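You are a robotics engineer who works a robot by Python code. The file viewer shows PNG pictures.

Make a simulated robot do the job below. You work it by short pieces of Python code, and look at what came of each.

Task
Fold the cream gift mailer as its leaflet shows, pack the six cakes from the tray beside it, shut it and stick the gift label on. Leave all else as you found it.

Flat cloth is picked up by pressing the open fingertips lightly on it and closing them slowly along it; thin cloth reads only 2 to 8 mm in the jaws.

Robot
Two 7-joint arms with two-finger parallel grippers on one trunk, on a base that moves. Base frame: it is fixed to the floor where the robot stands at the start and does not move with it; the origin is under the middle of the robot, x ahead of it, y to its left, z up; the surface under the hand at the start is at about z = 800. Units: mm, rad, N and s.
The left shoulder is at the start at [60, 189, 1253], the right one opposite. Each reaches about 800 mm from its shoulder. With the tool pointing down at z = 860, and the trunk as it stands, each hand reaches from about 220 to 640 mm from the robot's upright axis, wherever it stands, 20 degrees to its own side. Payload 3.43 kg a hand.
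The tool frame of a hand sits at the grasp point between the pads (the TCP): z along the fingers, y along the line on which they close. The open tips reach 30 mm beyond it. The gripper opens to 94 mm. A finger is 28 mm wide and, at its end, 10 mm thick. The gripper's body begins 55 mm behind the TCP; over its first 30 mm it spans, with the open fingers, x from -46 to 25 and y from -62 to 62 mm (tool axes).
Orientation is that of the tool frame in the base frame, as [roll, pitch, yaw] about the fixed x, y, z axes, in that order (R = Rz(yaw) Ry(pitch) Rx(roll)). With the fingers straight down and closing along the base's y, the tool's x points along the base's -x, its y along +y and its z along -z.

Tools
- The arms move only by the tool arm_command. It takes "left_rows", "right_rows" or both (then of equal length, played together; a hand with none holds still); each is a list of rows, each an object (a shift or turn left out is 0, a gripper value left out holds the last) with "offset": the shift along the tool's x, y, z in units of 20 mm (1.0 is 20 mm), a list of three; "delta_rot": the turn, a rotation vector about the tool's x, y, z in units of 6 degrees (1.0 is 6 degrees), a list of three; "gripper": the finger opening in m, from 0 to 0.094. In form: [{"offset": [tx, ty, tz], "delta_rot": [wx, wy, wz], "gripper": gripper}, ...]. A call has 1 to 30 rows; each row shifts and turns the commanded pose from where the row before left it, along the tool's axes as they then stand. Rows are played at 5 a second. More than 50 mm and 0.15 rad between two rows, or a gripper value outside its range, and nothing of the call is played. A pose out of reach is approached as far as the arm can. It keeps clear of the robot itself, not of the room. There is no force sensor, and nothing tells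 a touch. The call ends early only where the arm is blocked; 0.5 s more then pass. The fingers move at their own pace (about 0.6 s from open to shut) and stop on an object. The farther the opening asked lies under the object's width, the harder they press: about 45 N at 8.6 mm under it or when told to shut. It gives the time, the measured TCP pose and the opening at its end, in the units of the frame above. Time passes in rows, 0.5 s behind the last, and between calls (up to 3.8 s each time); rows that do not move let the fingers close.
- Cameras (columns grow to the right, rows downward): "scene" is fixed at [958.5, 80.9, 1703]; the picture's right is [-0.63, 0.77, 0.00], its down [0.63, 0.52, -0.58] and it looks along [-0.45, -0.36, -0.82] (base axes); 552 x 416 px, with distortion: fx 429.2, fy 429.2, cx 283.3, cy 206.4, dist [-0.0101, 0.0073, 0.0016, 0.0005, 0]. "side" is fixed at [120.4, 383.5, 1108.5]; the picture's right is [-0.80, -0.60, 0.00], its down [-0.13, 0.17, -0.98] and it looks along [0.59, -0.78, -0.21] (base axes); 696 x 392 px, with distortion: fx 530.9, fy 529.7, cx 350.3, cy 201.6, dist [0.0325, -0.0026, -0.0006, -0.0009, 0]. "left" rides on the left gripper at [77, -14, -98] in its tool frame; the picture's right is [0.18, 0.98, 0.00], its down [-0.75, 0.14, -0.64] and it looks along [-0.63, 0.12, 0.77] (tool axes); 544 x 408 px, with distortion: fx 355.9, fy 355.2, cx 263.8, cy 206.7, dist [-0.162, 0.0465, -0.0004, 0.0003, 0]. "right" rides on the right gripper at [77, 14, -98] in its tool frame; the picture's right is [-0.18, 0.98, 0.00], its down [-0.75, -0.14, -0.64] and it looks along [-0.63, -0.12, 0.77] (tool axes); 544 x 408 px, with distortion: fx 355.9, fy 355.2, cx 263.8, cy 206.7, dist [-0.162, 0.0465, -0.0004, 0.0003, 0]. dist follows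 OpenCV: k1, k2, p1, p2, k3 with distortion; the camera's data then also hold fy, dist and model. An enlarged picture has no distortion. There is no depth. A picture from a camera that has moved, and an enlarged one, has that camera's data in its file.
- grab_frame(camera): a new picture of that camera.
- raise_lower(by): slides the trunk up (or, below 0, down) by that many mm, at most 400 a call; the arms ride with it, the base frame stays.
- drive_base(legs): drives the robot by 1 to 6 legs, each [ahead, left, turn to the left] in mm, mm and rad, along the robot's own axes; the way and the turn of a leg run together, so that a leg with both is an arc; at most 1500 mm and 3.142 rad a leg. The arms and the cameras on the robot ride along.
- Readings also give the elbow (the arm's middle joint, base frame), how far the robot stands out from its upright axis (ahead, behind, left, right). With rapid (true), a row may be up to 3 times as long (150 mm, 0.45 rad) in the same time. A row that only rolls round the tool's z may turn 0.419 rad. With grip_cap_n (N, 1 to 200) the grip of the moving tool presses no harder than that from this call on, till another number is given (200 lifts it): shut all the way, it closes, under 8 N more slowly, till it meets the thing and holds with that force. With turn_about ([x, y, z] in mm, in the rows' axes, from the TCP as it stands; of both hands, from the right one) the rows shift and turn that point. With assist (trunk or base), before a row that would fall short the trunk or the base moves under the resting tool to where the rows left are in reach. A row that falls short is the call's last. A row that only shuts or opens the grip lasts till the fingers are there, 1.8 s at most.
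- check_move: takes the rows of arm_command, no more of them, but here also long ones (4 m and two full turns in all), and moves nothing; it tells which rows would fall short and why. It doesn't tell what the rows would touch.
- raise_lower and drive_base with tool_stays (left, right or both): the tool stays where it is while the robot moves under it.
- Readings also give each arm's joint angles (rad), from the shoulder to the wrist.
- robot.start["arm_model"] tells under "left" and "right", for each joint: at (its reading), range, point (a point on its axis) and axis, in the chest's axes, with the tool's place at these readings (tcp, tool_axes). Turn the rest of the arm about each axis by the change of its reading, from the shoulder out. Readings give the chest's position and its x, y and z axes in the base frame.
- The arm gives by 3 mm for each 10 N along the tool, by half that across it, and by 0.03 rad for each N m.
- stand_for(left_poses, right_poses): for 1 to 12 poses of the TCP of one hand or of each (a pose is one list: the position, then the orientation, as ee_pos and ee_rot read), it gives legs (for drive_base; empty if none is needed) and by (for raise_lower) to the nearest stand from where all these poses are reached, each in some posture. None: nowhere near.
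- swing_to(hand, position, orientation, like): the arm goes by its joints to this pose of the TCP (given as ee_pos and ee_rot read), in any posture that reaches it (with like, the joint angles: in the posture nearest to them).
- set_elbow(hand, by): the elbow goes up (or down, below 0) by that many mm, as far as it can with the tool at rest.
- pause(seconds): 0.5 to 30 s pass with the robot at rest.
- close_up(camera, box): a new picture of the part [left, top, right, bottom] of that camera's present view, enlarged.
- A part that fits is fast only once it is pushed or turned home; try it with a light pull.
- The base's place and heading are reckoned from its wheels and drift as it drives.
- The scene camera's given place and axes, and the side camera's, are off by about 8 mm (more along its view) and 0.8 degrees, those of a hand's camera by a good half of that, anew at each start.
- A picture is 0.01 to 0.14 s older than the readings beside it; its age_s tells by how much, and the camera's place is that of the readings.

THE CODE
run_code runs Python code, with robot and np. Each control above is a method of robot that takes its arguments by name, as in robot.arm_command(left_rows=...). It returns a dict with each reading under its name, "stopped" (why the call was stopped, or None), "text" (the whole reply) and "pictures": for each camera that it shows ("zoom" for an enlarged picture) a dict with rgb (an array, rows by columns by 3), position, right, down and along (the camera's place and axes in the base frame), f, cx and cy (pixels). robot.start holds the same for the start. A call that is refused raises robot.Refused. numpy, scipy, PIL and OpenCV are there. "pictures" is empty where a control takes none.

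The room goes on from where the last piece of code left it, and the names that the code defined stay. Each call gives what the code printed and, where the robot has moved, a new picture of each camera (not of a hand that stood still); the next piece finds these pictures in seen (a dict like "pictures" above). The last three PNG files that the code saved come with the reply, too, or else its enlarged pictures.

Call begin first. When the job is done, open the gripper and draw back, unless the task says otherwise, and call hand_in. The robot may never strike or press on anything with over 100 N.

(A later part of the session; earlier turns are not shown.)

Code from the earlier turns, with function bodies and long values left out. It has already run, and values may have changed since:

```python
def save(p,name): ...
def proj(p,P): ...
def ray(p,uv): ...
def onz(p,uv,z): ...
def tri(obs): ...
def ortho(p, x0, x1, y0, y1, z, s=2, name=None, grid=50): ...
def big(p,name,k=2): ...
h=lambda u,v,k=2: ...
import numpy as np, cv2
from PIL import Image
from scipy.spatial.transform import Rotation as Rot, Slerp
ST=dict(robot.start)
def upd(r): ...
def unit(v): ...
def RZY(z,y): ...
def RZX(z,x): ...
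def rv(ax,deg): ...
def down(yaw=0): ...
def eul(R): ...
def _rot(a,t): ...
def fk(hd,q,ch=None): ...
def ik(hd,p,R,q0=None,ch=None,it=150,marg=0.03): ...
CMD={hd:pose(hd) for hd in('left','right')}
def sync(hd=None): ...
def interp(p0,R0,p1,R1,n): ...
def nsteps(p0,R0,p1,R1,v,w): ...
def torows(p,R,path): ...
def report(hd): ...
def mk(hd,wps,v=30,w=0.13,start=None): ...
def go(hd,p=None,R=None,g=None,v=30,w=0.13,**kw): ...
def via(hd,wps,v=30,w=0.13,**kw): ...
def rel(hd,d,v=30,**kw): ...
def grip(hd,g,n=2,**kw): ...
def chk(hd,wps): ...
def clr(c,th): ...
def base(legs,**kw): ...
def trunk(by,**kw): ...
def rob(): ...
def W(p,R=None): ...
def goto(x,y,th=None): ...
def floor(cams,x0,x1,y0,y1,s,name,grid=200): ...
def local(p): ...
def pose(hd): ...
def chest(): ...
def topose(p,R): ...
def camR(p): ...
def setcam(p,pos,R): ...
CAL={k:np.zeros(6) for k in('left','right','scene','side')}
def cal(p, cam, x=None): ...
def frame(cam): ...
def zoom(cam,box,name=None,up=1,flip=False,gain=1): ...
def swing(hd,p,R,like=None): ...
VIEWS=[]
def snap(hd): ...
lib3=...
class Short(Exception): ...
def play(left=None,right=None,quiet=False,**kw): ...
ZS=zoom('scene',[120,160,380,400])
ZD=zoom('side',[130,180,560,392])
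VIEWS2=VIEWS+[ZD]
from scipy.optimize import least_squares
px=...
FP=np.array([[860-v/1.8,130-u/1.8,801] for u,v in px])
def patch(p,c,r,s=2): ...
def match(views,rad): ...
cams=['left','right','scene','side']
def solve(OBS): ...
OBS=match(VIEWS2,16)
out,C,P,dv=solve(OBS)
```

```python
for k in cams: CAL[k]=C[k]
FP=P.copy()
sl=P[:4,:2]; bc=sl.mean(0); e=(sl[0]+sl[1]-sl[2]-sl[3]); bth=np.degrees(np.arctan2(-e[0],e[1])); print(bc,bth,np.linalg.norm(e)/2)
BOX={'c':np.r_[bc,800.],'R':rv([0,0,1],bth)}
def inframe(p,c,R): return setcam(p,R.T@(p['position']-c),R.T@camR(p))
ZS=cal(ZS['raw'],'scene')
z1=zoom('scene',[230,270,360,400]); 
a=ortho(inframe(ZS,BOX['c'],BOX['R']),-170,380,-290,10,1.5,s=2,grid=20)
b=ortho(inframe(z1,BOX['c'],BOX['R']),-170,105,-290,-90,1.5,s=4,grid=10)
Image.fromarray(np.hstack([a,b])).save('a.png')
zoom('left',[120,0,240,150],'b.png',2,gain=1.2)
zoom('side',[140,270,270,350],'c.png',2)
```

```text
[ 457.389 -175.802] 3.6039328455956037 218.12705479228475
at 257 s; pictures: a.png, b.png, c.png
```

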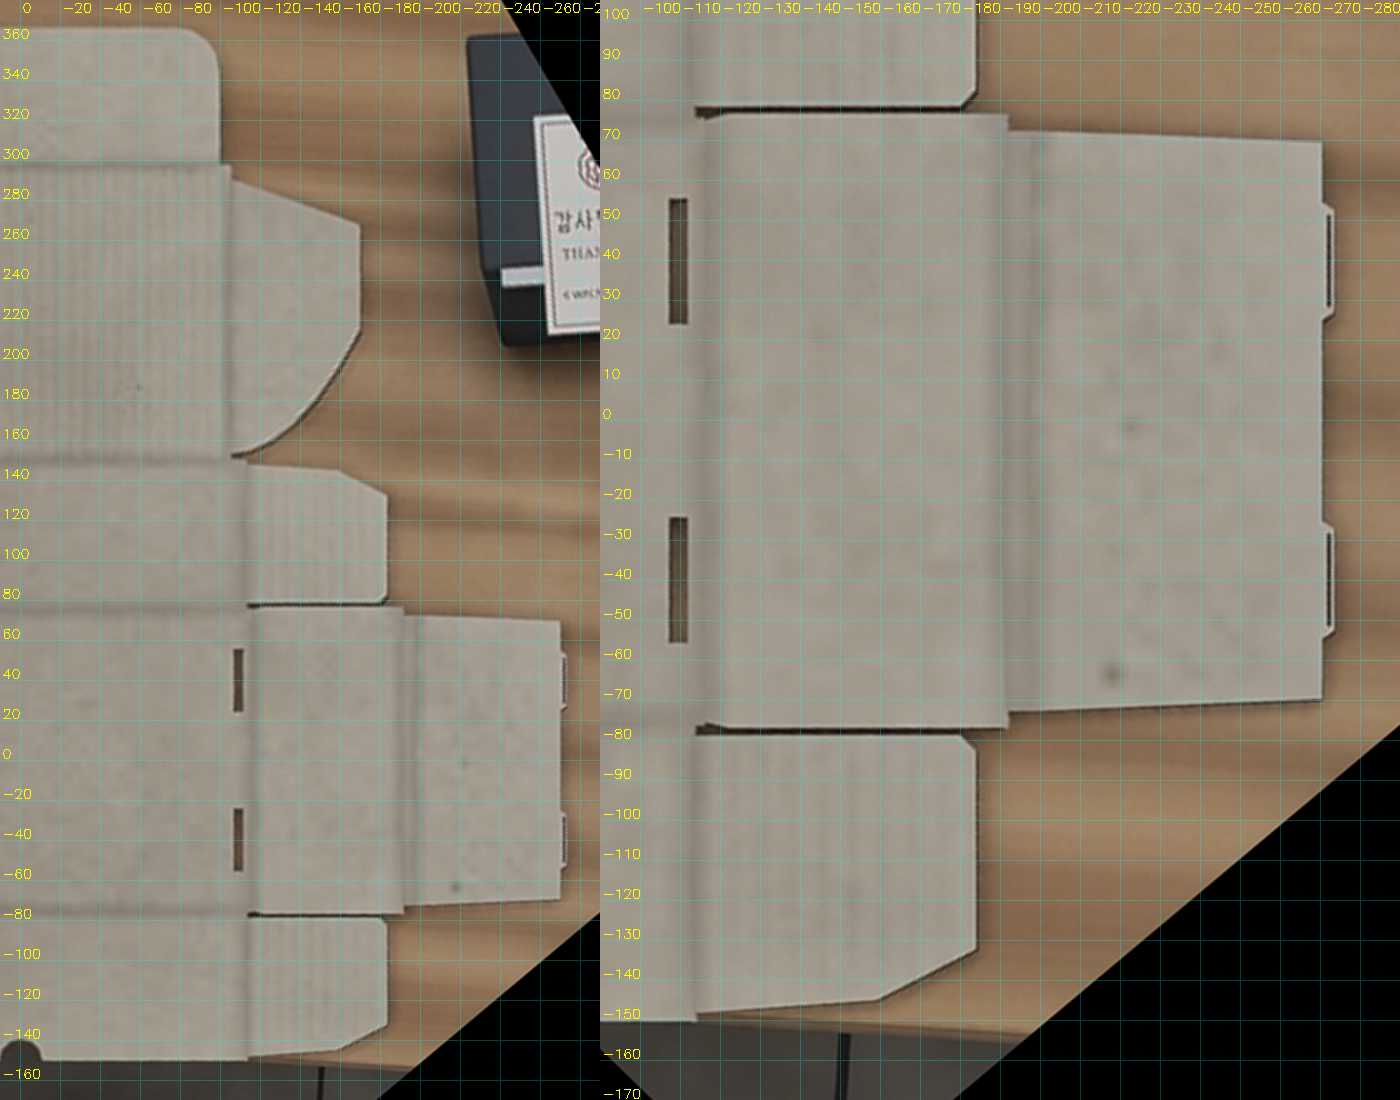

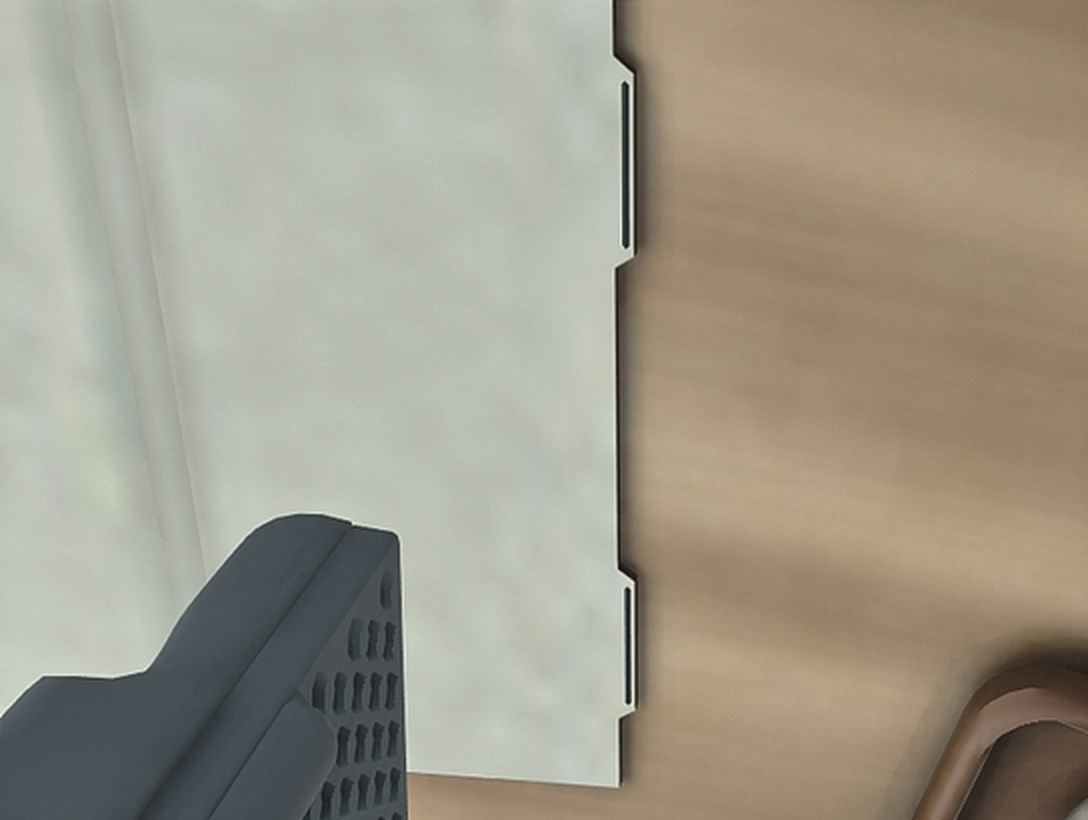

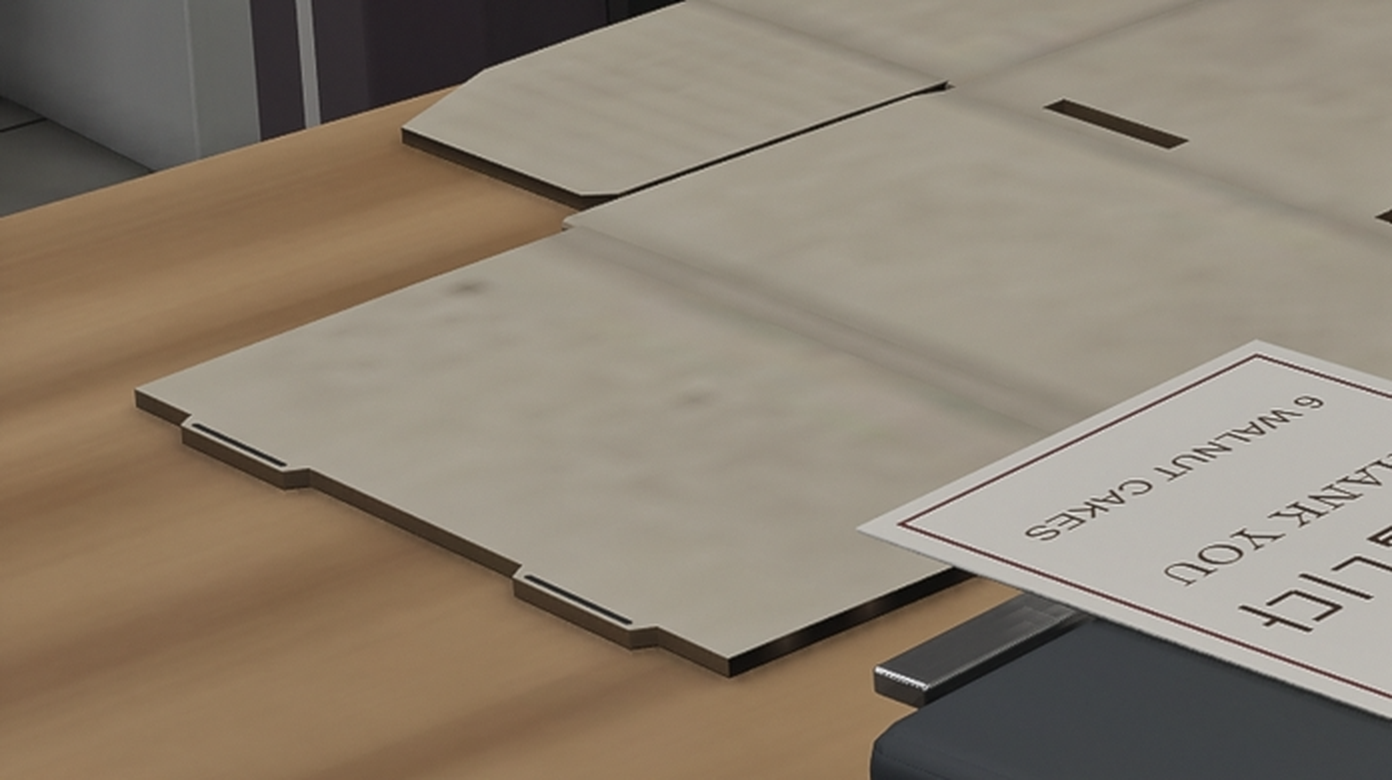

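```python
def B(p,R=None):
    q=BOX['c']+BOX['R']@np.array(p,float)
    return q if R is None else (q,BOX['R']@R)
def trim(hds=('left','right'),n=4,d=(0,0,1.5)):
    if isinstance(hds,str): hds=(hds,)
    E={k:[] for k in hds}
    for i in range(n):
        s=1 if i%2==0 else -1
        play(**{k:[(CMD[k][0]+s*np.array(d),CMD[k][1])]*2 for k in hds},quiet=True)
        for k in hds:
            p,R=pose(k); E[k].append(np.r_[p-CMD[k][0],Rot.from_matrix(R@CMD[k][1].T).as_rotvec()])
    for k in hds:
        e=np.mean(E[k],0); print(k,'trim',e[:3].round(2),np.degrees(e[3:]).round(2),'sd',np.std(E[k],0)[:3].round(2))
        CMD[k]=(CMD[k][0]+e[:3],Rot.from_rotvec(e[3:]).as_matrix()@CMD[k][1])
play(left=mk('left',[B([0,95,130],down(0))+(0,),B([0,95,55],down(0))]),right=mk('right',[B([-100,-120,200],down(0))+(0,),B([0,-95,130],down(0)),B([0,-95,55],down(0))]))
trim(n=6)
for z in [40,36,34,33,32,31,30,29]:
    play(left=mk('left',[B([0,95,z],down(0))]),right=mk('right',[B([0,-95,z],down(0))]),quiet=True)
    print(z,[(pose(k)[0]-CMD[k][0]).round(1) for k in('left','right')],ST['chest position'][2])
```

```text
left t 260.3 pos [452.  -80.7 857.6] err [0.6 0.3 2.6] rerr [-0.  -0.1  0.1] grip 0.0 q [-0.6   1.17  0.44  0.99 -0.    0.54  0.67]
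right t 260.3 pos [ 465.  -271.2  853.3] err [ 1.6 -0.6 -1.7] rerr [ 0.2 -0.3 -0.1] grip 0.0 q [ 0.2   1.03  0.49  1.31  0.01  0.3  -0.27]
left trim [1.24 0.32 1.5 ] [-0.03 -0.06  0.06] sd [0.54 0.41 0.61]
right trim [ 1.87  0.96 -1.8 ] [ 0.13 -0.39 -0.11] sd [0.5  0.52 0.32]
40 [array([-0.4,  0.2, -0.9]), array([-0.8, -0.4, -0.8])] 1252.6
36 [array([-0.1,  0.7,  0.3]), array([-0.6,  0.3,  0.4])] 1252.6
34 [array([0.4, 0.1, 0.4]), array([0.3, 0.1, 0.1])] 1252.6
33 [array([-2. , -0. ,  1.3]), array([1. , 0.2, 1.2])] 1252.6
32 [array([-1.9, -0.1,  1.9]), array([0.9, 0.2, 2.2])] 1253.3
31 [array([-1.9, -0.1,  2.9]), array([0.9, 0.2, 3.1])] 1253.3
30 [array([-1.9, -0.1,  3.8]), array([0.9, 0.2, 4.1])] 1252.0
29 [array([-1.9, -0. ,  4.8]), array([0.8, 0.2, 5. ])] 1252.7
at 269 s; pictures: scene, right, left, side
```

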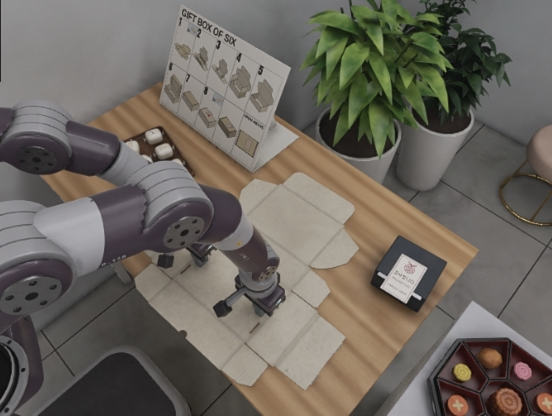

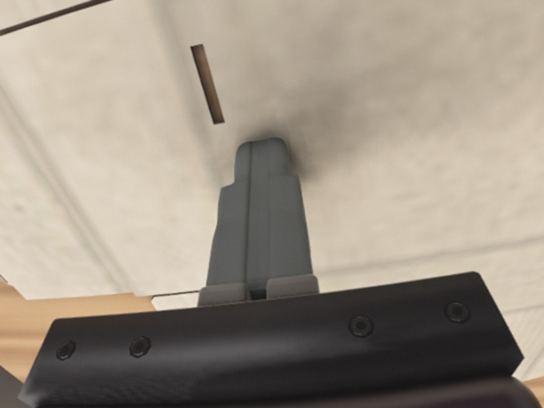

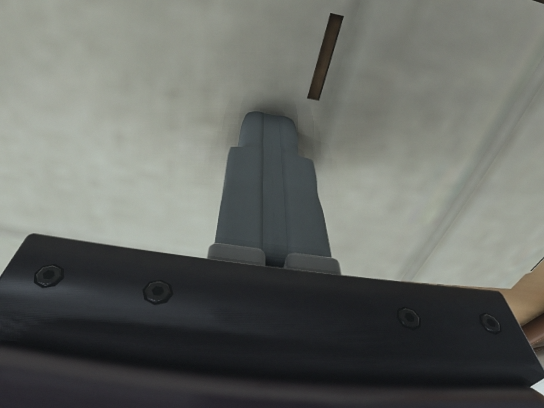

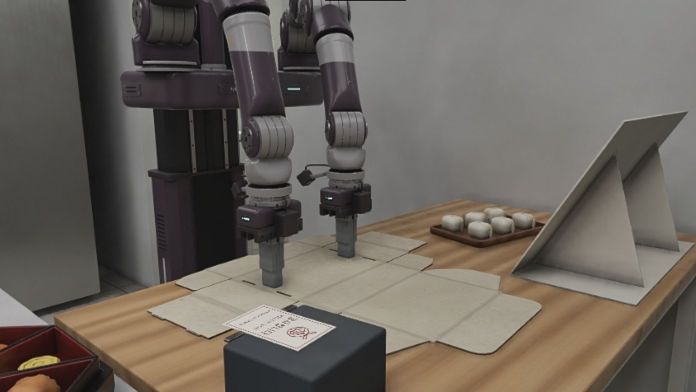

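```python
play(left=mk('left',[B([0,95,32],down(0))]),right=mk('right',[B([0,-95,32],down(0))]),quiet=True)
BOX={'c':np.array([398.,-150,800]),'R':np.eye(3)}
pl,pr_=mk('left',[B([0,95,32],down(0))],v=6),None
n=len(pl)
play(left=pl,right=interp(*CMD['right'],*B([0,-95,32],down(0)),n))
play(left=mk('left',[B([0,95,60],down(0)),B([-60,200,170],down(-20))]),right=mk('right',[B([0,-95,60],down(0)),B([-60,-200,170],down(20))]))
ZS2=zoom('scene',[90,180,380,416])
ortho(ZS2,200,800,-480,180,801.5,s=1.5,name='a.png')
```

```text
left t 271.9 pos [396.2 -56.3 833.5] err [-1.8 -1.3  1.5] rerr [0.1 0.  0.2] grip 0.0 q [-0.62  1.06  0.59  1.16 -0.    0.33  0.63]
right t 271.9 pos [ 397.  -244.9  832.5] err [-1.   0.1  0.5] rerr [ 0.1 -0.  -0.1] grip 0.0 q [ 0.16  0.96  0.64  1.48  0.02  0.07 -0.18]
left t 274.3 pos [336.4  51.4 970.5] err [-1.6  1.4  0.5] rerr [-0.1 -0.1  0.1] grip 0.0 q [-0.46  0.39  0.75  1.79  0.    0.2   0.1 ]
right t 274.3 pos [ 338.1 -351.5  970.4] err [ 0.1 -1.5  0.4] rerr [ 0.2 -0.  -0.2] grip 0.0 q [ 0.52  0.49  0.62  1.83  0.02  0.21 -0.88]
at 274 s; pictures: scene, right, left, side, a.png
```

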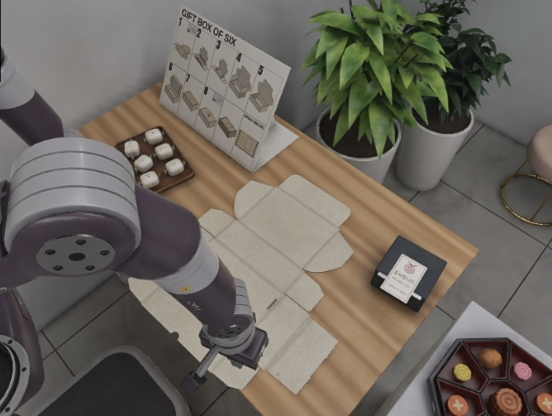

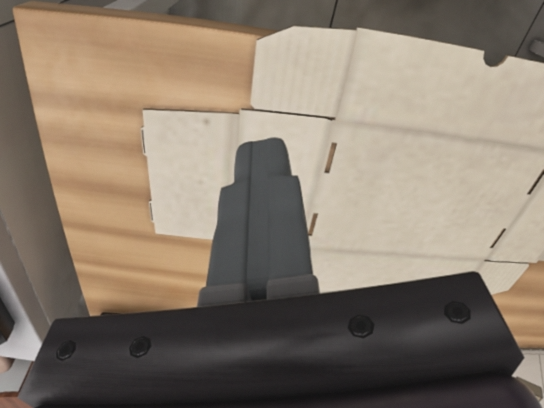

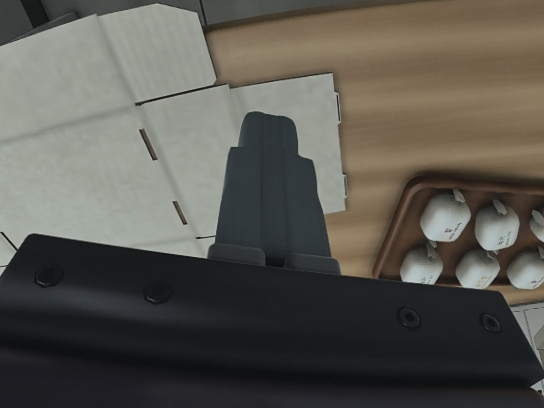

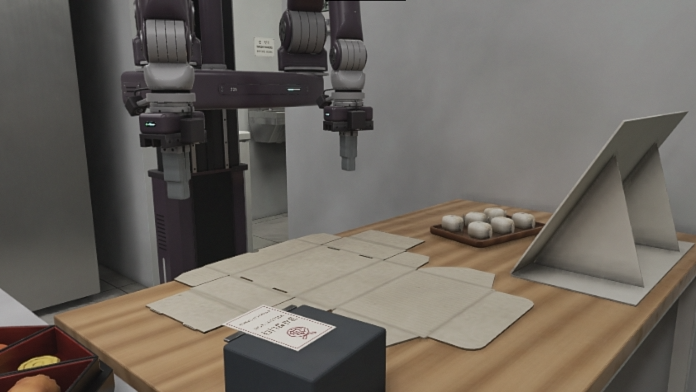

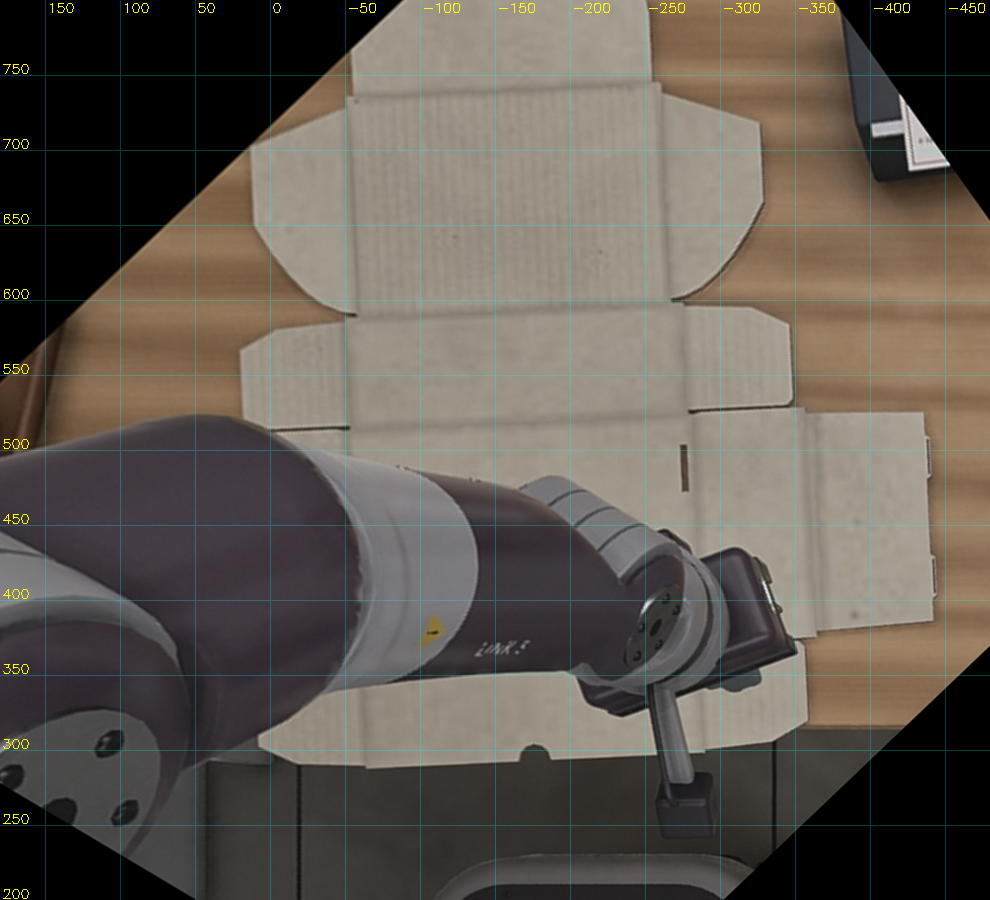

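```python
lib4=r'''
from scipy.optimize import least_squares
ANG=['F','Bk','Lid','Tuck','DL','DR','FL','FR','BL','BR','SL','SL2','SL3','SR','SR2','SR3']
MS={'x':440.,'y':-165.,'z':801.,'yaw':2.5,'roll':0.,'pitch':0.,**{k:0. for k in ANG}}
def T4(R=np.eye(3),t=(0,0,0)):
    M=np.eye(4);M[:3,:3]=R;M[:3,3]=t;return M
def hinge(M,p,ax,deg):
    R=_rot(np.array(ax,float),np.radians(deg)); p=np.array([p[0],p[1],0.]); return M@T4(R,p-R@p)
def frames(m):
    F={}
    M=F['base']=T4(Rot.from_euler('xyz',[m['roll'],m['pitch'],m['yaw']],degrees=True).as_matrix(),(m['x'],m['y'],m['z']))
    F['F']=hinge(M,(-76.5,0),(0,1,0),m['F']); F['Bk']=hinge(M,(76.5,0),(0,-1,0),m['Bk'])
    F['Lid']=hinge(F['Bk'],(150.5,0),(0,-1,0),m['Lid']); F['Tuck']=hinge(F['Lid'],(297,0),(0,-1,0),m['Tuck'])
    for n,s in(('L',1),('R',-1)):
        ax=(s,0,0)
        F['D'+n]=hinge(F['Lid'],(0,105.5*s),ax,m['D'+n])
        F['F'+n]=hinge(F['F'],(0,114*s),ax,m['F'+n]); F['B'+n]=hinge(F['Bk'],(0,114*s),ax,m['B'+n])
        F['S'+n]=hinge(M,(0,116.5*s),ax,m['S'+n]); F['S'+n+'2']=hinge(F['S'+n],(0,191.8*s),ax,m['S'+n+'2']); F['S'+n+'3']=hinge(F['S'+n+'2'],(0,199*s),ax,m['S'+n+'3'])
    return F
POLY={'base':[(-76.5,116.5),(76.5,116.5),(76.5,-116.5),(-76.5,-116.5)],
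 'F':[(-76.5,114),(-150,114),(-150,10.5),(-143,7.5),(-139.5,0),(-143,-7.5),(-150,-10.5),(-150,-114),(-76.5,-114)],
 'Bk':[(76.5,114),(150.5,114),(150.5,-114),(76.5,-114)],
 'Lid':[(150.5,105.5),(297.5,105.5),(297.5,-105.5),(150.5,-105.5)],
 'Tuck':[(297,100),(348,100),(360.7,94.7),(366,82),(366,-82),(360.7,-94.7),(348,-100),(297,-100)]}
for n,s in(('L',1),('R',-1)):
    f=lambda L:[(x,y*s) for x,y in L]
    POLY['D'+n]=f([(152.5,105.5),(156,119),(165,132),(184,149),(215,170),(268,170),(290,105.5)])
    POLY['F'+n]=f([(-78.7,114),(-78.7,180),(-82.5,184),(-132,184),(-145,159.5),(-148,114)])
    POLY['B'+n]=f([(78.7,114),(78.7,180),(82.5,184),(132,184),(145,159.5),(148,114)])
    POLY['S'+n]=f([(-76.5,116.5),(-76.5,191.8),(76.5,191.8),(76.5,116.5)])
    POLY['S'+n+'2']=f([(-72.7,191.8),(-72.5,199),(72.5,199),(72.7,191.8)])
    POLY['S'+n+'3']=f([(-72.5,199),(-69.7,270.3),(-54,270.3),(-52.5,273.5),(-27,273.5),(-25.5,270.3),(25.5,270.3),(27,273.5),(52.5,273.5),(54,270.3),(69.7,270.3),(72.5,199)])
SLOTS=[[(a*24,b*107.3),(a*55.5,b*107.3),(a*55.5,b*112),(a*24,b*112)] for a in(1,-1) for b in(1,-1)]
def PT(pan,xy,m=None,off=0):
    M=frames(m or MS)[pan]; return M[:3,:3]@np.array([xy[0],xy[1],off])+M[:3,3]
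def polys(m):
    F=frames(m); out=[]
    for k,L in list(POLY.items())+[('base',s) for s in SLOTS]:
        P=np.array([[x,y,0.] for x,y in L]); out.append((k,P@F[k][:3,:3].T+F[k][:3,3]))
    return out
def overlay(p,m=None,k=2,gain=1,flip=False):
    im=np.array(Image.fromarray(p['rgb']).resize((int(p['rgb'].shape[1]*k),int(p['rgb'].shape[0]*k)),Image.BICUBIC))
    im=np.clip(im*float(gain),0,255).astype(np.uint8)
    for n,P in polys(m or MS):
        for a,b in zip(P,np.roll(P,-1,0)):
            Q=a+(b-a)*np.linspace(0,1,max(2,int(np.linalg.norm(b-a)/5)))[:,None]
            d=Q-p['position']; z=d@p['along']; ok=(z>20)&(np.linalg.norm(d,axis=1)<z*1.7)
            for u,v in (proj(p,Q[ok])+0.5)*k-0.5:
                if 0<=u<im.shape[1] and 0<=v<im.shape[0]: cv2.circle(im,(int(round(u)),int(round(v))),1,(255,0,0),-1)
    return im[::-1,::-1] if flip else im
def show(ps,name='a.png',m=None,k=1.5,ov=True):
    ims=[overlay(p,m,k,1.25 if p['cam']=='left' else 1) if ov else np.array(Image.fromarray(p['rgb']).resize((int(p['rgb'].shape[1]*k),int(p['rgb'].shape[0]*k)),Image.BICUBIC)) for p in ps]
    H=max(i.shape[0] for i in ims); ims=[np.pad(i,((0,H-i.shape[0]),(0,0),(0,0))) for i in ims]
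    Image.fromarray(np.hstack(ims)).save(name)
def fitpts(obs,free,m=None,prior=0.01):
    # obs: (picture, panel, (x,y) on the flat blank, (u,v))
    m=dict(m or MS); x0=np.array([m[k] for k in free],float)
    def res(x):
        m.update(zip(free,x)); return np.r_[np.concatenate([proj(p,PT(pan,xy,m))-uv for p,pan,xy,uv in obs]),(x-x0)*prior]
    s=least_squares(res,x0); r=res(s.x); print({k:round(m[k],1) for k in free},'res',r[:-len(free)].round(1)); return m
def _hidden(p,Q,pl):
    hid=np.zeros(len(Q),bool); o=p['position']
    for n,P in pl[:17]:
        e1=unit(P[1]-P[0]); nn=unit(np.cross(P-P.mean(0),np.roll(P,-1,0)-P.mean(0)).sum(0)); e2=np.cross(nn,e1)
        d=Q-o; den=d@nn; t=((P[0]-o)@nn)/np.where(abs(den)<1e-6,1e-6,den); X=o+d*t[:,None]
        from matplotlib.path import Path
        ins=Path(np.c_[(P-P[0])@e1,(P-P[0])@e2]).contains_points(np.c_[(X-P[0])@e1,(X-P[0])@e2])
        hid|=ins&(t>0)&((1-t)*np.linalg.norm(d,axis=1)>2.5)
    return hid
'''
exec(lib4); open('lib4.py','w').write(lib4)
try:
    import matplotlib; print('mpl ok')
except Exception as e: print(e)
play(left=mk('left',[([445,-70,860],down(0)),([445,-70,829],down(0))]),right=mk('right',[([452,-260,860],down(0)),([452,-260,829],down(0))]))
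d=np.array([-42,17,0])
pl=mk('left',[(CMD['left'][0]+d+[4,0,0],None)],v=4)
play(left=pl,right=interp(*CMD['right'],CMD['right'][0]+d-[4,0,0],CMD['right'][1],len(pl)))
ps=[frame('left'),frame('right'),frame('side')]
MS.update(x=400,y=-150,yaw=0)
show([ps[0],ps[1]]); show([ps[2]],'b.png',k=2)
```

```text
No module named 'matplotlib'
left t 276.4 pos [444.2 -71.3 832.1] err [-0.8 -1.3  3.1] rerr [-0.   0.1  0.1] grip 0.0 q [-0.59  1.22  0.46  0.97  0.    0.5   0.59]
right t 276.4 pos [ 452.4 -258.9  832.6] err [0.4 1.1 3.6] rerr [ 0.1  0.1 -0.1] grip 0.0 q [ 0.18  1.08  0.52  1.29  0.    0.26 -0.18]
left t 279.0 pos [407.9 -55.4 833.8] err [ 0.9 -2.4  4.8] rerr [-0.2 -0.1  0.2] grip 0.0 q [-0.61  1.08  0.57  1.13  0.    0.36  0.61]
right t 279.0 pos [ 407.  -243.4  833.5] err [ 1.  -0.4  4.5] rerr [-0.  -0.1  0.1] grip 0.0 q [ 0.15  0.97  0.63  1.44 -0.01  0.1  -0.15]
at 279 s; pictures: scene, right, left, side, a.png, b.png
```

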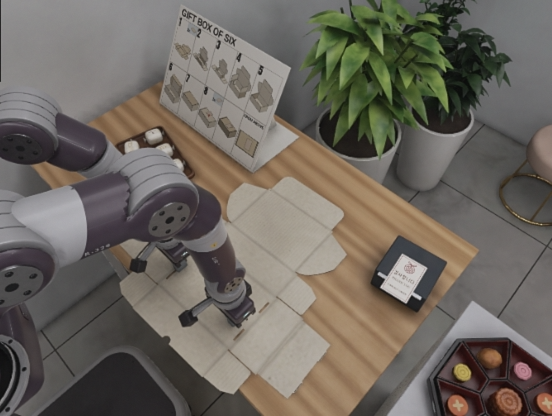

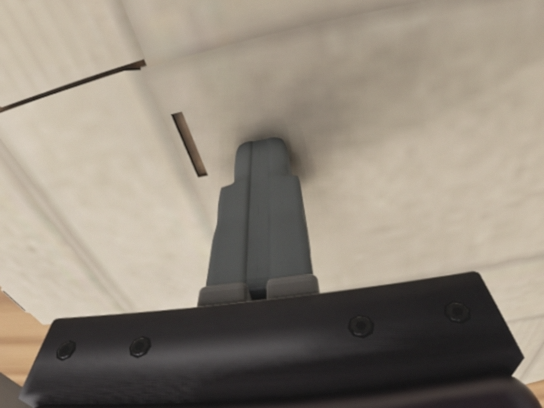

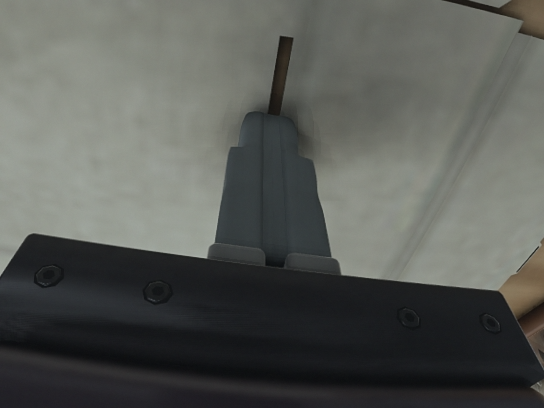

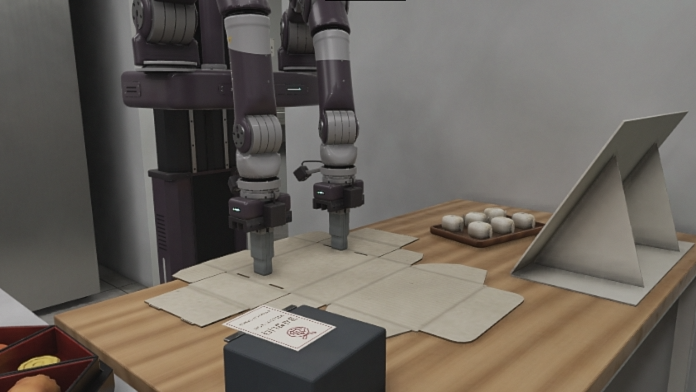

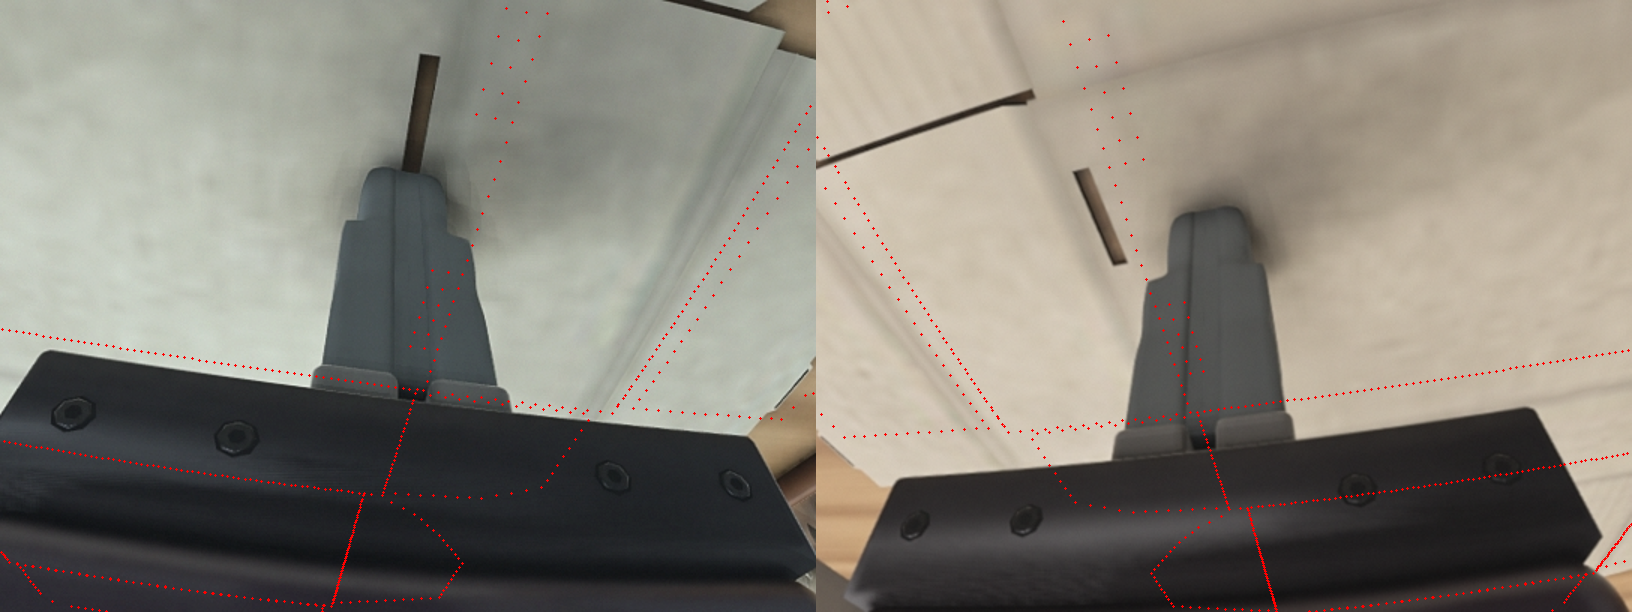

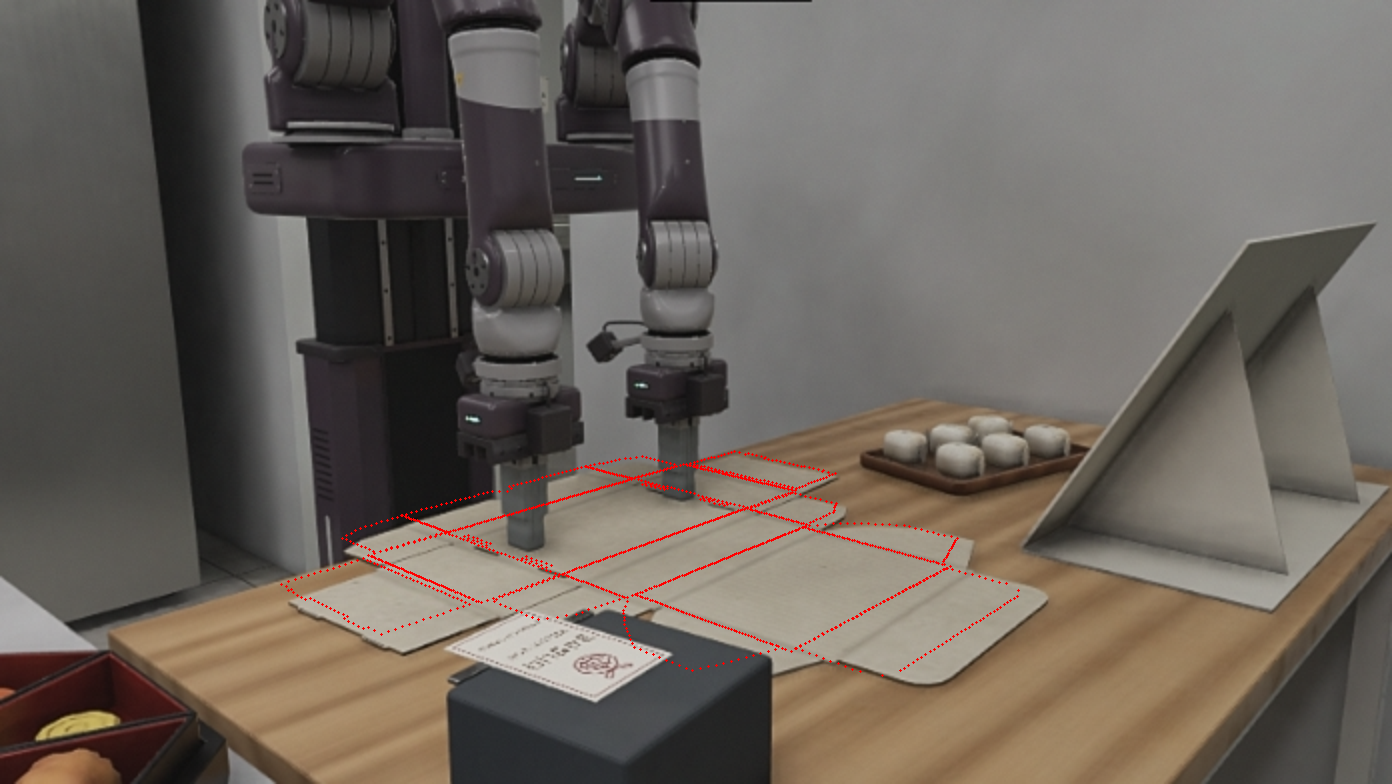

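```python
lib5=r'''
from scipy.ndimage import map_coordinates, gaussian_filter
def gboxes(hd,g):
    s=1 if hd=='right' else -1; a=g/2
    bx=[('tip+',(-14,14),(a,a+10),(2,32)),('tip-',(-14,14),(-a-10,-a),(2,32)),
        ('fin+',(-14,14),(a,a+14.5),(-55,2)),('fin-',(-14,14),(-a-14.5,-a),(-55,2)),
        ('body',(-46,25),(-max(a+15,56),max(a+15,56)),(-85,-55)),('up',(-46,36),(-52,52),(-115,-85)),('wrist',(-45,45),(-45,45),(-240,-115)),
        ('cam',(62,115),(14*s-24,14*s+24),(-135,-85))]
    return bx
def gpts(hd,p,R,g,step=5):
    out=[];lab=[]
    for n,X,Y,Z in gboxes(hd,g):
        st=step if n[:3] in('tip','fin') else step*1.6
        ax=[np.linspace(a,b,max(2,int(np.ceil((b-a)/st))+1)) for a,b in(X,Y,Z)]
        G=np.stack(np.meshgrid(*ax,indexing='ij'),-1); mk_=np.ones(G.shape[:3],bool); mk_[1:-1,1:-1,1:-1]=False
        out.append(G[mk_]); lab+=[n]*mk_.sum()
    return np.vstack(out)@R.T+p,np.array(lab)
def inpoly(L,q):
    L=np.array(L,float); x,y=q[:,0:1],q[:,1:2]; a=L;b=np.roll(L,-1,0)
    c=((a[:,1]>y)!=(b[:,1]>y))&(x<(b[:,0]-a[:,0])*(y-a[:,1])/np.where(b[:,1]==a[:,1],1e-9,b[:,1]-a[:,1])+a[:,0])
    return c.sum(1)%2==1
_PP={}
for k,L in POLY.items():
    L=np.array(L,float); lo,hi=L.min(0),L.max(0)
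    G=np.stack(np.meshgrid(np.arange(lo[0],hi[0],4),np.arange(lo[1],hi[1],4)),-1).reshape(-1,2); G=G[inpoly(L,G)]
    E=np.vstack([a+(b-a)*np.linspace(0,1,max(2,int(np.linalg.norm(b-a)/2)))[:,None] for a,b in zip(L,np.roll(L,-1,0))])
    _PP[k]=np.vstack([G,E])
def clear(hd,p,R,g,m=None,lim=8):
    # signed distance of the gripper's boxes to each panel (mid-plane less 1 mm), and to the table
    F=frames(m or MS); out={}
    for k,G in _PP.items():
        P=(np.c_[G,np.zeros(len(G))]@F[k][:3,:3].T+F[k][:3,3]-p)@R
        for n,X,Y,Z in gboxes(hd,g):
            c=np.array([np.mean(X),np.mean(Y),np.mean(Z)]); hh=np.array([np.ptp(X),np.ptp(Y),np.ptp(Z)])/2
            q=np.abs(P-c)-hh; d=(np.linalg.norm(np.maximum(q,0),axis=1)+np.minimum(q.max(1),0)).min()-1
            if d<lim: out[n+':'+k]=round(float(d),1)
    P,lab=gpts(hd,p,R,g,12); on=(P[:,0]>314)
    if on.any():
        i=np.argmin(np.where(on,P[:,2],1e9))
        if P[i,2]-800<lim: out[lab[i]+':table']=round(float(P[i,2]-800),1)
    return out
def hh_clear(pl,Rl,gl,pr,Rr,gr):
    P,lab=gpts('left',pl,Rl,gl,8); P=(P-pr)@Rr; best=(1e9,)
    for n,X,Y,Z in gboxes('right',gr):
        c=np.array([np.mean(X),np.mean(Y),np.mean(Z)]); hh=np.array([np.ptp(X),np.ptp(Y),np.ptp(Z)])/2
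        q=np.abs(P-c)-hh; d=(np.linalg.norm(np.maximum(q,0),axis=1)+np.minimum(q.max(1),0)); i=d.argmin()
        if d[i]<best[0]: best=(round(float(d[i]),1),lab[i],n)
    return best
def robotstate():
    return {hd:(pose(hd),ST[hd+'_gripper_width'],fk(hd,ST[hd+'_joint angles'])[2]) for hd in('left','right')}
def occluded(p,Q,m,rs):
    o=p['position']; hid=np.zeros(len(Q),bool); D=Q-o; Ln=np.linalg.norm(D,axis=1)
    for k,M in frames(m).items():
        ol=M[:3,:3].T@(o-M[:3,3]); Dl=D@M[:3,:3]; t=-ol[2]/np.where(abs(Dl[:,2])<1e-6,1e-6,Dl[:,2]); X=ol+Dl*t[:,None]
        hid|=inpoly(POLY[k],X[:,:2])&(t>0)&((1-t)*np.abs(Dl[:,2])>1.5)
    for hd,((tp,R),g,J) in rs.items():
        ol=R.T@(o-tp); Dl=D@R; Dl=np.where(abs(Dl)<1e-6,1e-6,Dl)
        for n,X,Y,Z in gboxes(hd,g):
            if hd==p['cam'] and n in('cam','wrist','up'): continue
            e=2 if hd==p['cam'] else 5
            lo=np.array([X[0],Y[0],Z[0]])-e; hi=np.array([X[1],Y[1],Z[1]])+e
            t1=(lo-ol)/Dl;t2=(hi-ol)/Dl; tn=np.minimum(t1,t2).max(1); tf=np.maximum(t1,t2).min(1)
            hid|=(tn<tf)&(tf>0)&(tn<1)
        if hd!=p['cam']:
            for a,b,r in((1,2,85),(2,3,85),(3,4,70),(4,5,55)):
                for s in np.linspace(0,1,6):
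                    c=J[a]*(1-s)+J[b]*s; t=np.clip((D@(c-o))/Ln**2,0,1); hid|=np.linalg.norm(o+D*t[:,None]-c,axis=1)<r
    ol=o; Dl=np.where(abs(D)<1e-6,1e-6,D); t1=(np.array([672,-510,800])-ol)/Dl;t2=(np.array([800,-385,880])-ol)/Dl
    hid|=(np.minimum(t1,t2).max(1)<np.maximum(t1,t2).min(1))&(np.minimum(t1,t2).max(1)<1)&(np.maximum(t1,t2).min(1)>0)
    return hid
HINGE={'F':[8],'Bk':[3],'Lid':[3],'Tuck':[7],'DL':[6],'DR':[6],'FL':[5],'FR':[5],'BL':[5],'BR':[5],'SL':[3],'SR':[3],'SL2':[3],'SR2':[3],'SL3':[11],'SR3':[11]}
_ES=[]
for k,L in list(POLY.items())+[('base',s) for s in SLOTS]:
    L2=np.array(L,float)
    for i,(a,b) in enumerate(zip(L2,np.roll(L2,-1,0))):
        ln=np.linalg.norm(b-a)
        if ln<8 or i in HINGE.get(k,[]): continue
        crease=(k=='base' and ln>100) or (k=='F' and i in(0,7)) or (k in('Bk','Lid')) or (k in('SL','SR','SL2','SR2') and i==1)
        for s in (np.arange(int(ln/6))+0.5)/int(ln/6): _ES.append((k,a+(b-a)*s,(b-a)/ln,crease))
_EK=np.array([e[0] for e in _ES]); _EP=np.array([np.r_[e[1],0] for e in _ES]); _ED=np.array([np.r_[e[2],0] for e in _ES]); _EC=np.array([e[3] for e in _ES])
def _world(m,idx,P):
    F=frames(m); out=np.zeros((len(idx),3))
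    for k,M in F.items():
        s=_EK[idx]==k; out[s]=P[idx[s]]@M[:3,:3].T+M[:3,3]
    return out
def fit(ps,free,m=None,rads=(10,6,4,2.5),prior=0.03,verbose=True):
    m=dict(m or MS); x0=np.array([m[k] for k in free],float); allx=np.arange(len(_ES))
    for p in ps:
        if 'g' not in p: p['g']=gaussian_filter(np.log(p['rgb'].astype(float)+15),(0.7,0.7,0))
    for rad in rads:
        data=[]
        for p in ps:
            Q=_world(m,allx,_EP); Q2=_world(m,allx,_EP+_ED); d=Q-p['position']; z=d@p['along']
            ok=(z>20)&(np.linalg.norm(d,axis=1)<z*1.6); uv=proj(p,Q); H,Wd=p['rgb'].shape[:2]
            ok&=(uv[:,0]>4)&(uv[:,0]<Wd-4)&(uv[:,1]>4)&(uv[:,1]<H-4); idx=allx[ok]
            if len(idx)==0: continue
            idx=idx[~occluded(p,Q[idx],m,p['rs'])]
            if len(idx)==0: continue
            t=proj(p,Q2[idx])-uv[idx]; t/=np.linalg.norm(t,axis=1)[:,None]+1e-9; nrm=np.c_[-t[:,1],t[:,0]]
            sc=p['f']/z[idx]; s=np.linspace(-1,1,41)[None]*np.maximum(rad*sc,2)[:,None]
            X=uv[idx][:,None]+s[...,None]*nrm[:,None]; G=0
            for dt in(-1.5,0,1.5):
                Y=X+dt*t[:,None]
                G=G+np.stack([map_coordinates(p['g'][...,c],[Y[...,1]+0.7*nrm[:,1:2],Y[...,0]+0.7*nrm[:,0:1]],order=1,mode='nearest')-map_coordinates(p['g'][...,c],[Y[...,1]-0.7*nrm[:,1:2],Y[...,0]-0.7*nrm[:,0:1]],order=1,mode='nearest') for c in range(3)],-1)/3
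            G=np.linalg.norm(G,axis=-1); Gw=np.minimum(G,0.25+0.1*G)*(1-0.5*np.linspace(-1,1,41)**2); j=Gw.argmax(1); gm=G[np.arange(len(idx)),j]
            good=(gm>0.05)&(j>0)&(j<40)
            data.append((p,idx[good],X[np.arange(len(idx)),j][good],nrm[good],sc[good],np.where(_EC[idx],0.4,1)[good]))
        def res(x):
            m.update(zip(free,x))
            return np.r_[np.concatenate([((proj(p,_world(m,i,_EP))-X)*n).sum(1)/np.maximum(sc,1)*w for p,i,X,n,sc,w in data]),(x-x0)*prior]
        s=least_squares(res,np.array([m[k] for k in free],float),loss='cauchy',f_scale=max(rad/5,0.8),max_nfev=12); r=res(s.x)
    if verbose:
        J=s.jac; sd=np.sqrt(np.diag(np.linalg.inv(J.T@J)))
        print(' '.join(f'{k}={m[k]:.1f}'+(f'(±{e:.0f})' if e>1.5 else '') for k,e in zip(free,sd)),'| n',[len(d[1]) for d in data],'med',np.median(np.abs(r)).round(2))
    return m
def pics(*cams):
    rs=robotstate(); out=[]
    for c in (cams or('left','right','scene','side')):
        p=frame(c) if isinstance(c,str) else zoom(*c); p['rs']=rs; out.append(p)
    return out
def overlay(p,m=None,k=2,gain=1,flip=False):
    m=m or MS
    im=np.array(Image.fromarray(p['rgb']).resize((int(p['rgb'].shape[1]*k),int(p['rgb'].shape[0]*k)),Image.BICUBIC))
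    im=np.clip(im*float(gain),0,255).astype(np.uint8)
    Q=_world(m,np.arange(len(_ES)),_EP); d=Q-p['position']; z=d@p['along']; Q=Q[(z>20)&(np.linalg.norm(d,axis=1)<z*1.7)]
    if 'rs' in p: Q=Q[~occluded(p,Q,m,p['rs'])]
    for u,v in (proj(p,Q)+0.5)*k-0.5:
        if 0<=u<im.shape[1] and 0<=v<im.shape[0]: cv2.circle(im,(int(round(u)),int(round(v))),1,(255,0,0),-1)
    return im
'''
exec(lib5); open('lib5.py','w').write(lib5)
ps=pics()
MS.update(x=420,y=-160,yaw=1,z=801.3)
MS=fit(ps,['x','y','yaw'])
show(ps[2:],k=1.3)
```

```text
x=424.9 y=-161.3 yaw=3.0 | n [21, 37, 524, 672] med 0.28
at 279 s; pictures: a.png
```

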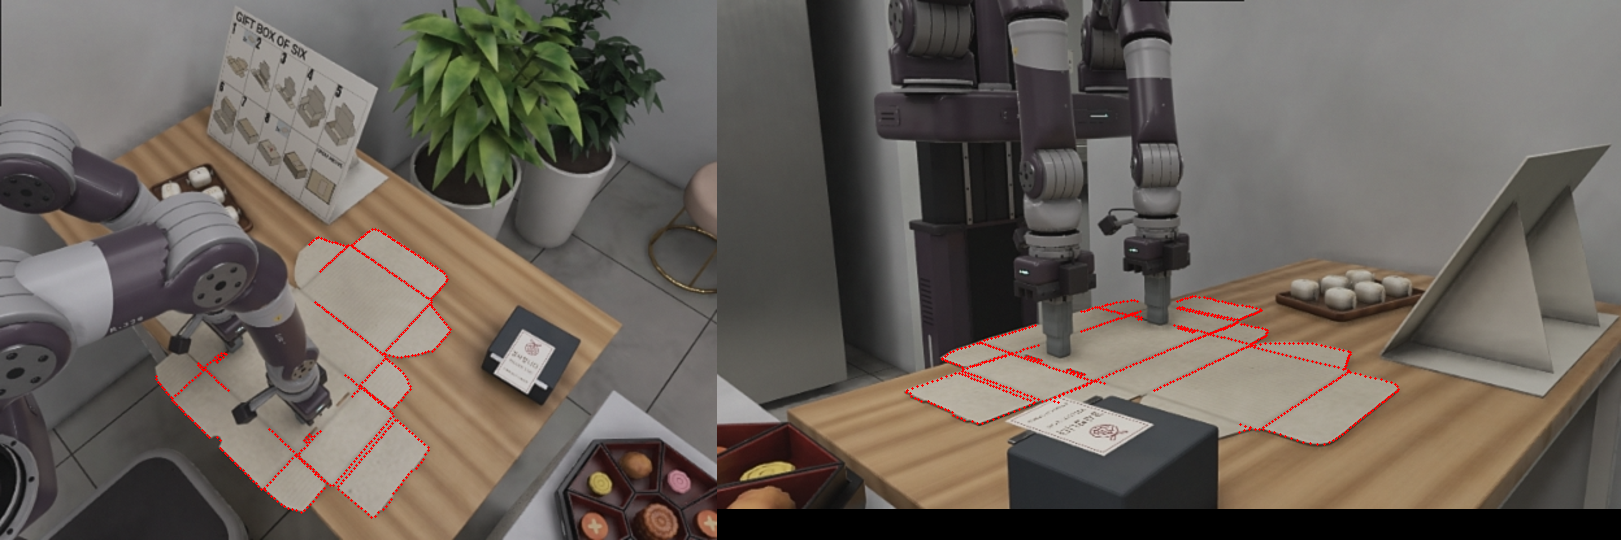

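```python
def B(p,R=None,m=None):
    m=m or MS; Q=rv([0,0,1],m['yaw']); q=np.array([m['x'],m['y'],800.])+Q@np.array(p,float)
    return q if R is None else (q,Q@R)
def tool(yaw,tilt,roll=0):
    # tilt: from straight down toward the direction yaw; roll about the fingers
    return rv([0,0,1],yaw)@rv([0,1,0],-tilt)@down(0)@rv([0,0,1],roll)
def tipv(g=0):
    return np.array([[x,y,z] for x in(-13,13) for y in(-g/2-9,g/2+9) for z in(32,)],float)
def tipat(pt,R,n,g=0):
    V=tipv(g)@R.T; d=V@unit(n); w=np.exp((d-d.max())/1.0); return np.array(pt,float)-(w@V)/w.sum()
def ikpath(hd,wps,pr=True):
    q=np.array(ST[hd+'_joint angles']); out=[]
    for w in wps:
        q,e1,e2=ik(hd,np.array(w[0],float),w[1],q); out.append((q,e1,e2))
        if pr: print(np.round(w[0]),q.round(2),round(e1,1),round(e2,1))
    return out
Rp=tool(35,48)
def arcF(th,r=56,Y=-55):
    t=np.radians(th); n=np.array([np.sin(t),0,np.cos(t)]); pt=np.array([-76.5-r*np.cos(t),Y,1+r*np.sin(t)])-n*1
    return B(tipat(pt,Rp,n),Rp)
p0=B(tipat([-175,-55,-25],Rp,[1,0,0]),Rp); p1=B(tipat([-132,-55,-22],Rp,[1,0,0]),Rp)
wps=[B([-130,-120,120],tool(20,20)),(p0[0]+[0,0,70],p0[1]),p0,p1,arcF(20),arcF(45),arcF(70),arcF(90),arcF(120)]
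ikpath('right',wps); print(chk('right',wps))
for w,th in zip(wps,[0,0,0,0,20,45,70,90,120]): print(th,clear('right',*w,0,{**MS,'F':th}),hh_clear(*B([15,55,30],down(-30)),0,*w,0))
```

```text
[ 301. -288.  920.] [ 0.61  0.45  0.98  1.89 -0.7  -0.46 -0.34] 0.0 0.0
[ 222. -238.  857.] [ 1.27  0.9   1.15  1.6  -1.44 -0.77 -0.7 ] 0.0 0.0
[ 222. -238.  787.] [ 1.27  1.19  1.11  1.32 -1.47 -0.77 -0.67] 0.0 0.0
[ 265. -236.  790.] [ 1.02  1.16  1.1   1.3  -1.3  -0.87 -0.57] 0.0 0.0
[ 268. -236.  831.] [ 1.    0.98  1.14  1.45 -1.28 -0.88 -0.58] 0.0 0.0
[ 280. -235.  852.] [ 0.94  0.89  1.14  1.52 -1.25 -0.9  -0.55] 0.0 0.0
[ 300. -234.  865.] [ 0.85  0.84  1.12  1.56 -1.2  -0.92 -0.48] 0.0 0.0
[ 319. -233.  869.] [ 0.77  0.83  1.1   1.56 -1.16 -0.93 -0.43] 0.0 0.0
[ 348. -231.  863.] [ 0.67  0.86  1.06  1.5  -1.12 -0.93 -0.34] 0.0 0.0
every row is in reach
0 {} (126.1, np.str_('wrist'), 'body')
0 {} (159.9, np.str_('cam'), 'tip+')
0 {} (187.3, np.str_('cam'), 'body')
0 {'tip+:F': 4.3, 'tip-:F': 1.5, 'fin+:F': 4.5, 'fin-:F': -1.3} (155.7, np.str_('cam'), 'body')
20 {'tip+:F': -4.3, 'tip-:F': -6.0, 'fin-:F': 5.6} (136.0, np.str_('body'), 'tip+')
45 {'tip+:F': 2.3, 'tip-:F': -1.3, 'fin-:F': 5.7} (117.8, np.str_('body'), 'tip+')
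70 {'tip+:F': 4.4, 'tip-:F': 0.1} (97.8, np.str_('body'), 'tip+')
90 {'tip+:F': 4.8, 'tip-:F': 0.3} (83.3, np.str_('body'), 'tip+')
120 {'tip+:F': 4.4, 'tip-:F': -0.3} (70.2, np.str_('body'), 'tip+')
at 279 s; pictures: scene, side
```

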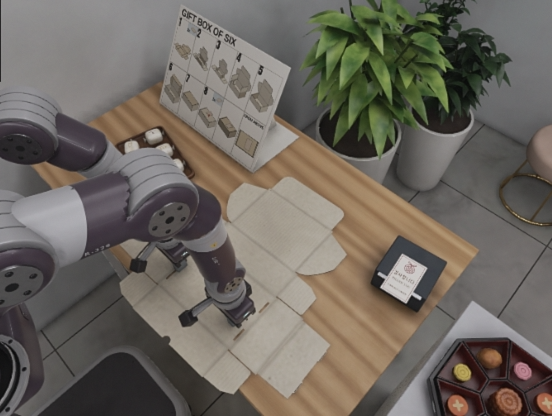

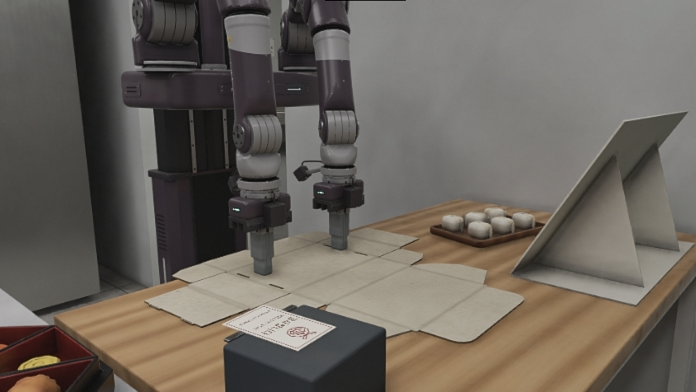

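```python
play(left=mk('left',[(CMD['left'][0]+[0,0,20],None),B([10,60,50],down(-20))]),right=mk('right',[(CMD['right'][0]+[0,0,40],None),B([-30,-130,100],down(0))]),quiet=True)
go('left',*B([10,60,30],down(-20)),v=10)
via('right',wps[:3])
via('right',wps[3:6]+[arcF(60)],v=8)
ps=pics(); MS['F']=60
MS=fit(ps,['x','y','yaw','F','FL','FR']); show(ps[2:],k=1.3)
```

```text
left t 281.2 pos [ 430.6 -101.8  833.6] err [-1.2 -1.   3.6] rerr [ 0.1 -0.   0.1] grip 0.0 q [-0.66  1.23  0.44  0.95 -0.    0.52  0.37]
STOPPED None ['right hand out of reach, approached as far as the arm can: row 6 (row 6: joint 3, 7 at its end (1 is at the shoulder); short by 24.0 mm and 0.105 rad)']
right t 282.9 pos [ 286.2 -280.   909. ] err [ 64.3 -41.9 122.2] rerr [-11.   19.9 -11.8] grip 0.0 q [ 0.72  0.01  1.68  1.42  1.86  0.43 -3.01]
Traceback (most recent call last):
  File "code43", line 4, in <module>
    via('right',wps[:3])
    ~~~^^^^^^^^^^^^^^^^^
Short
at 283 s; pictures: scene, right, left, side
```

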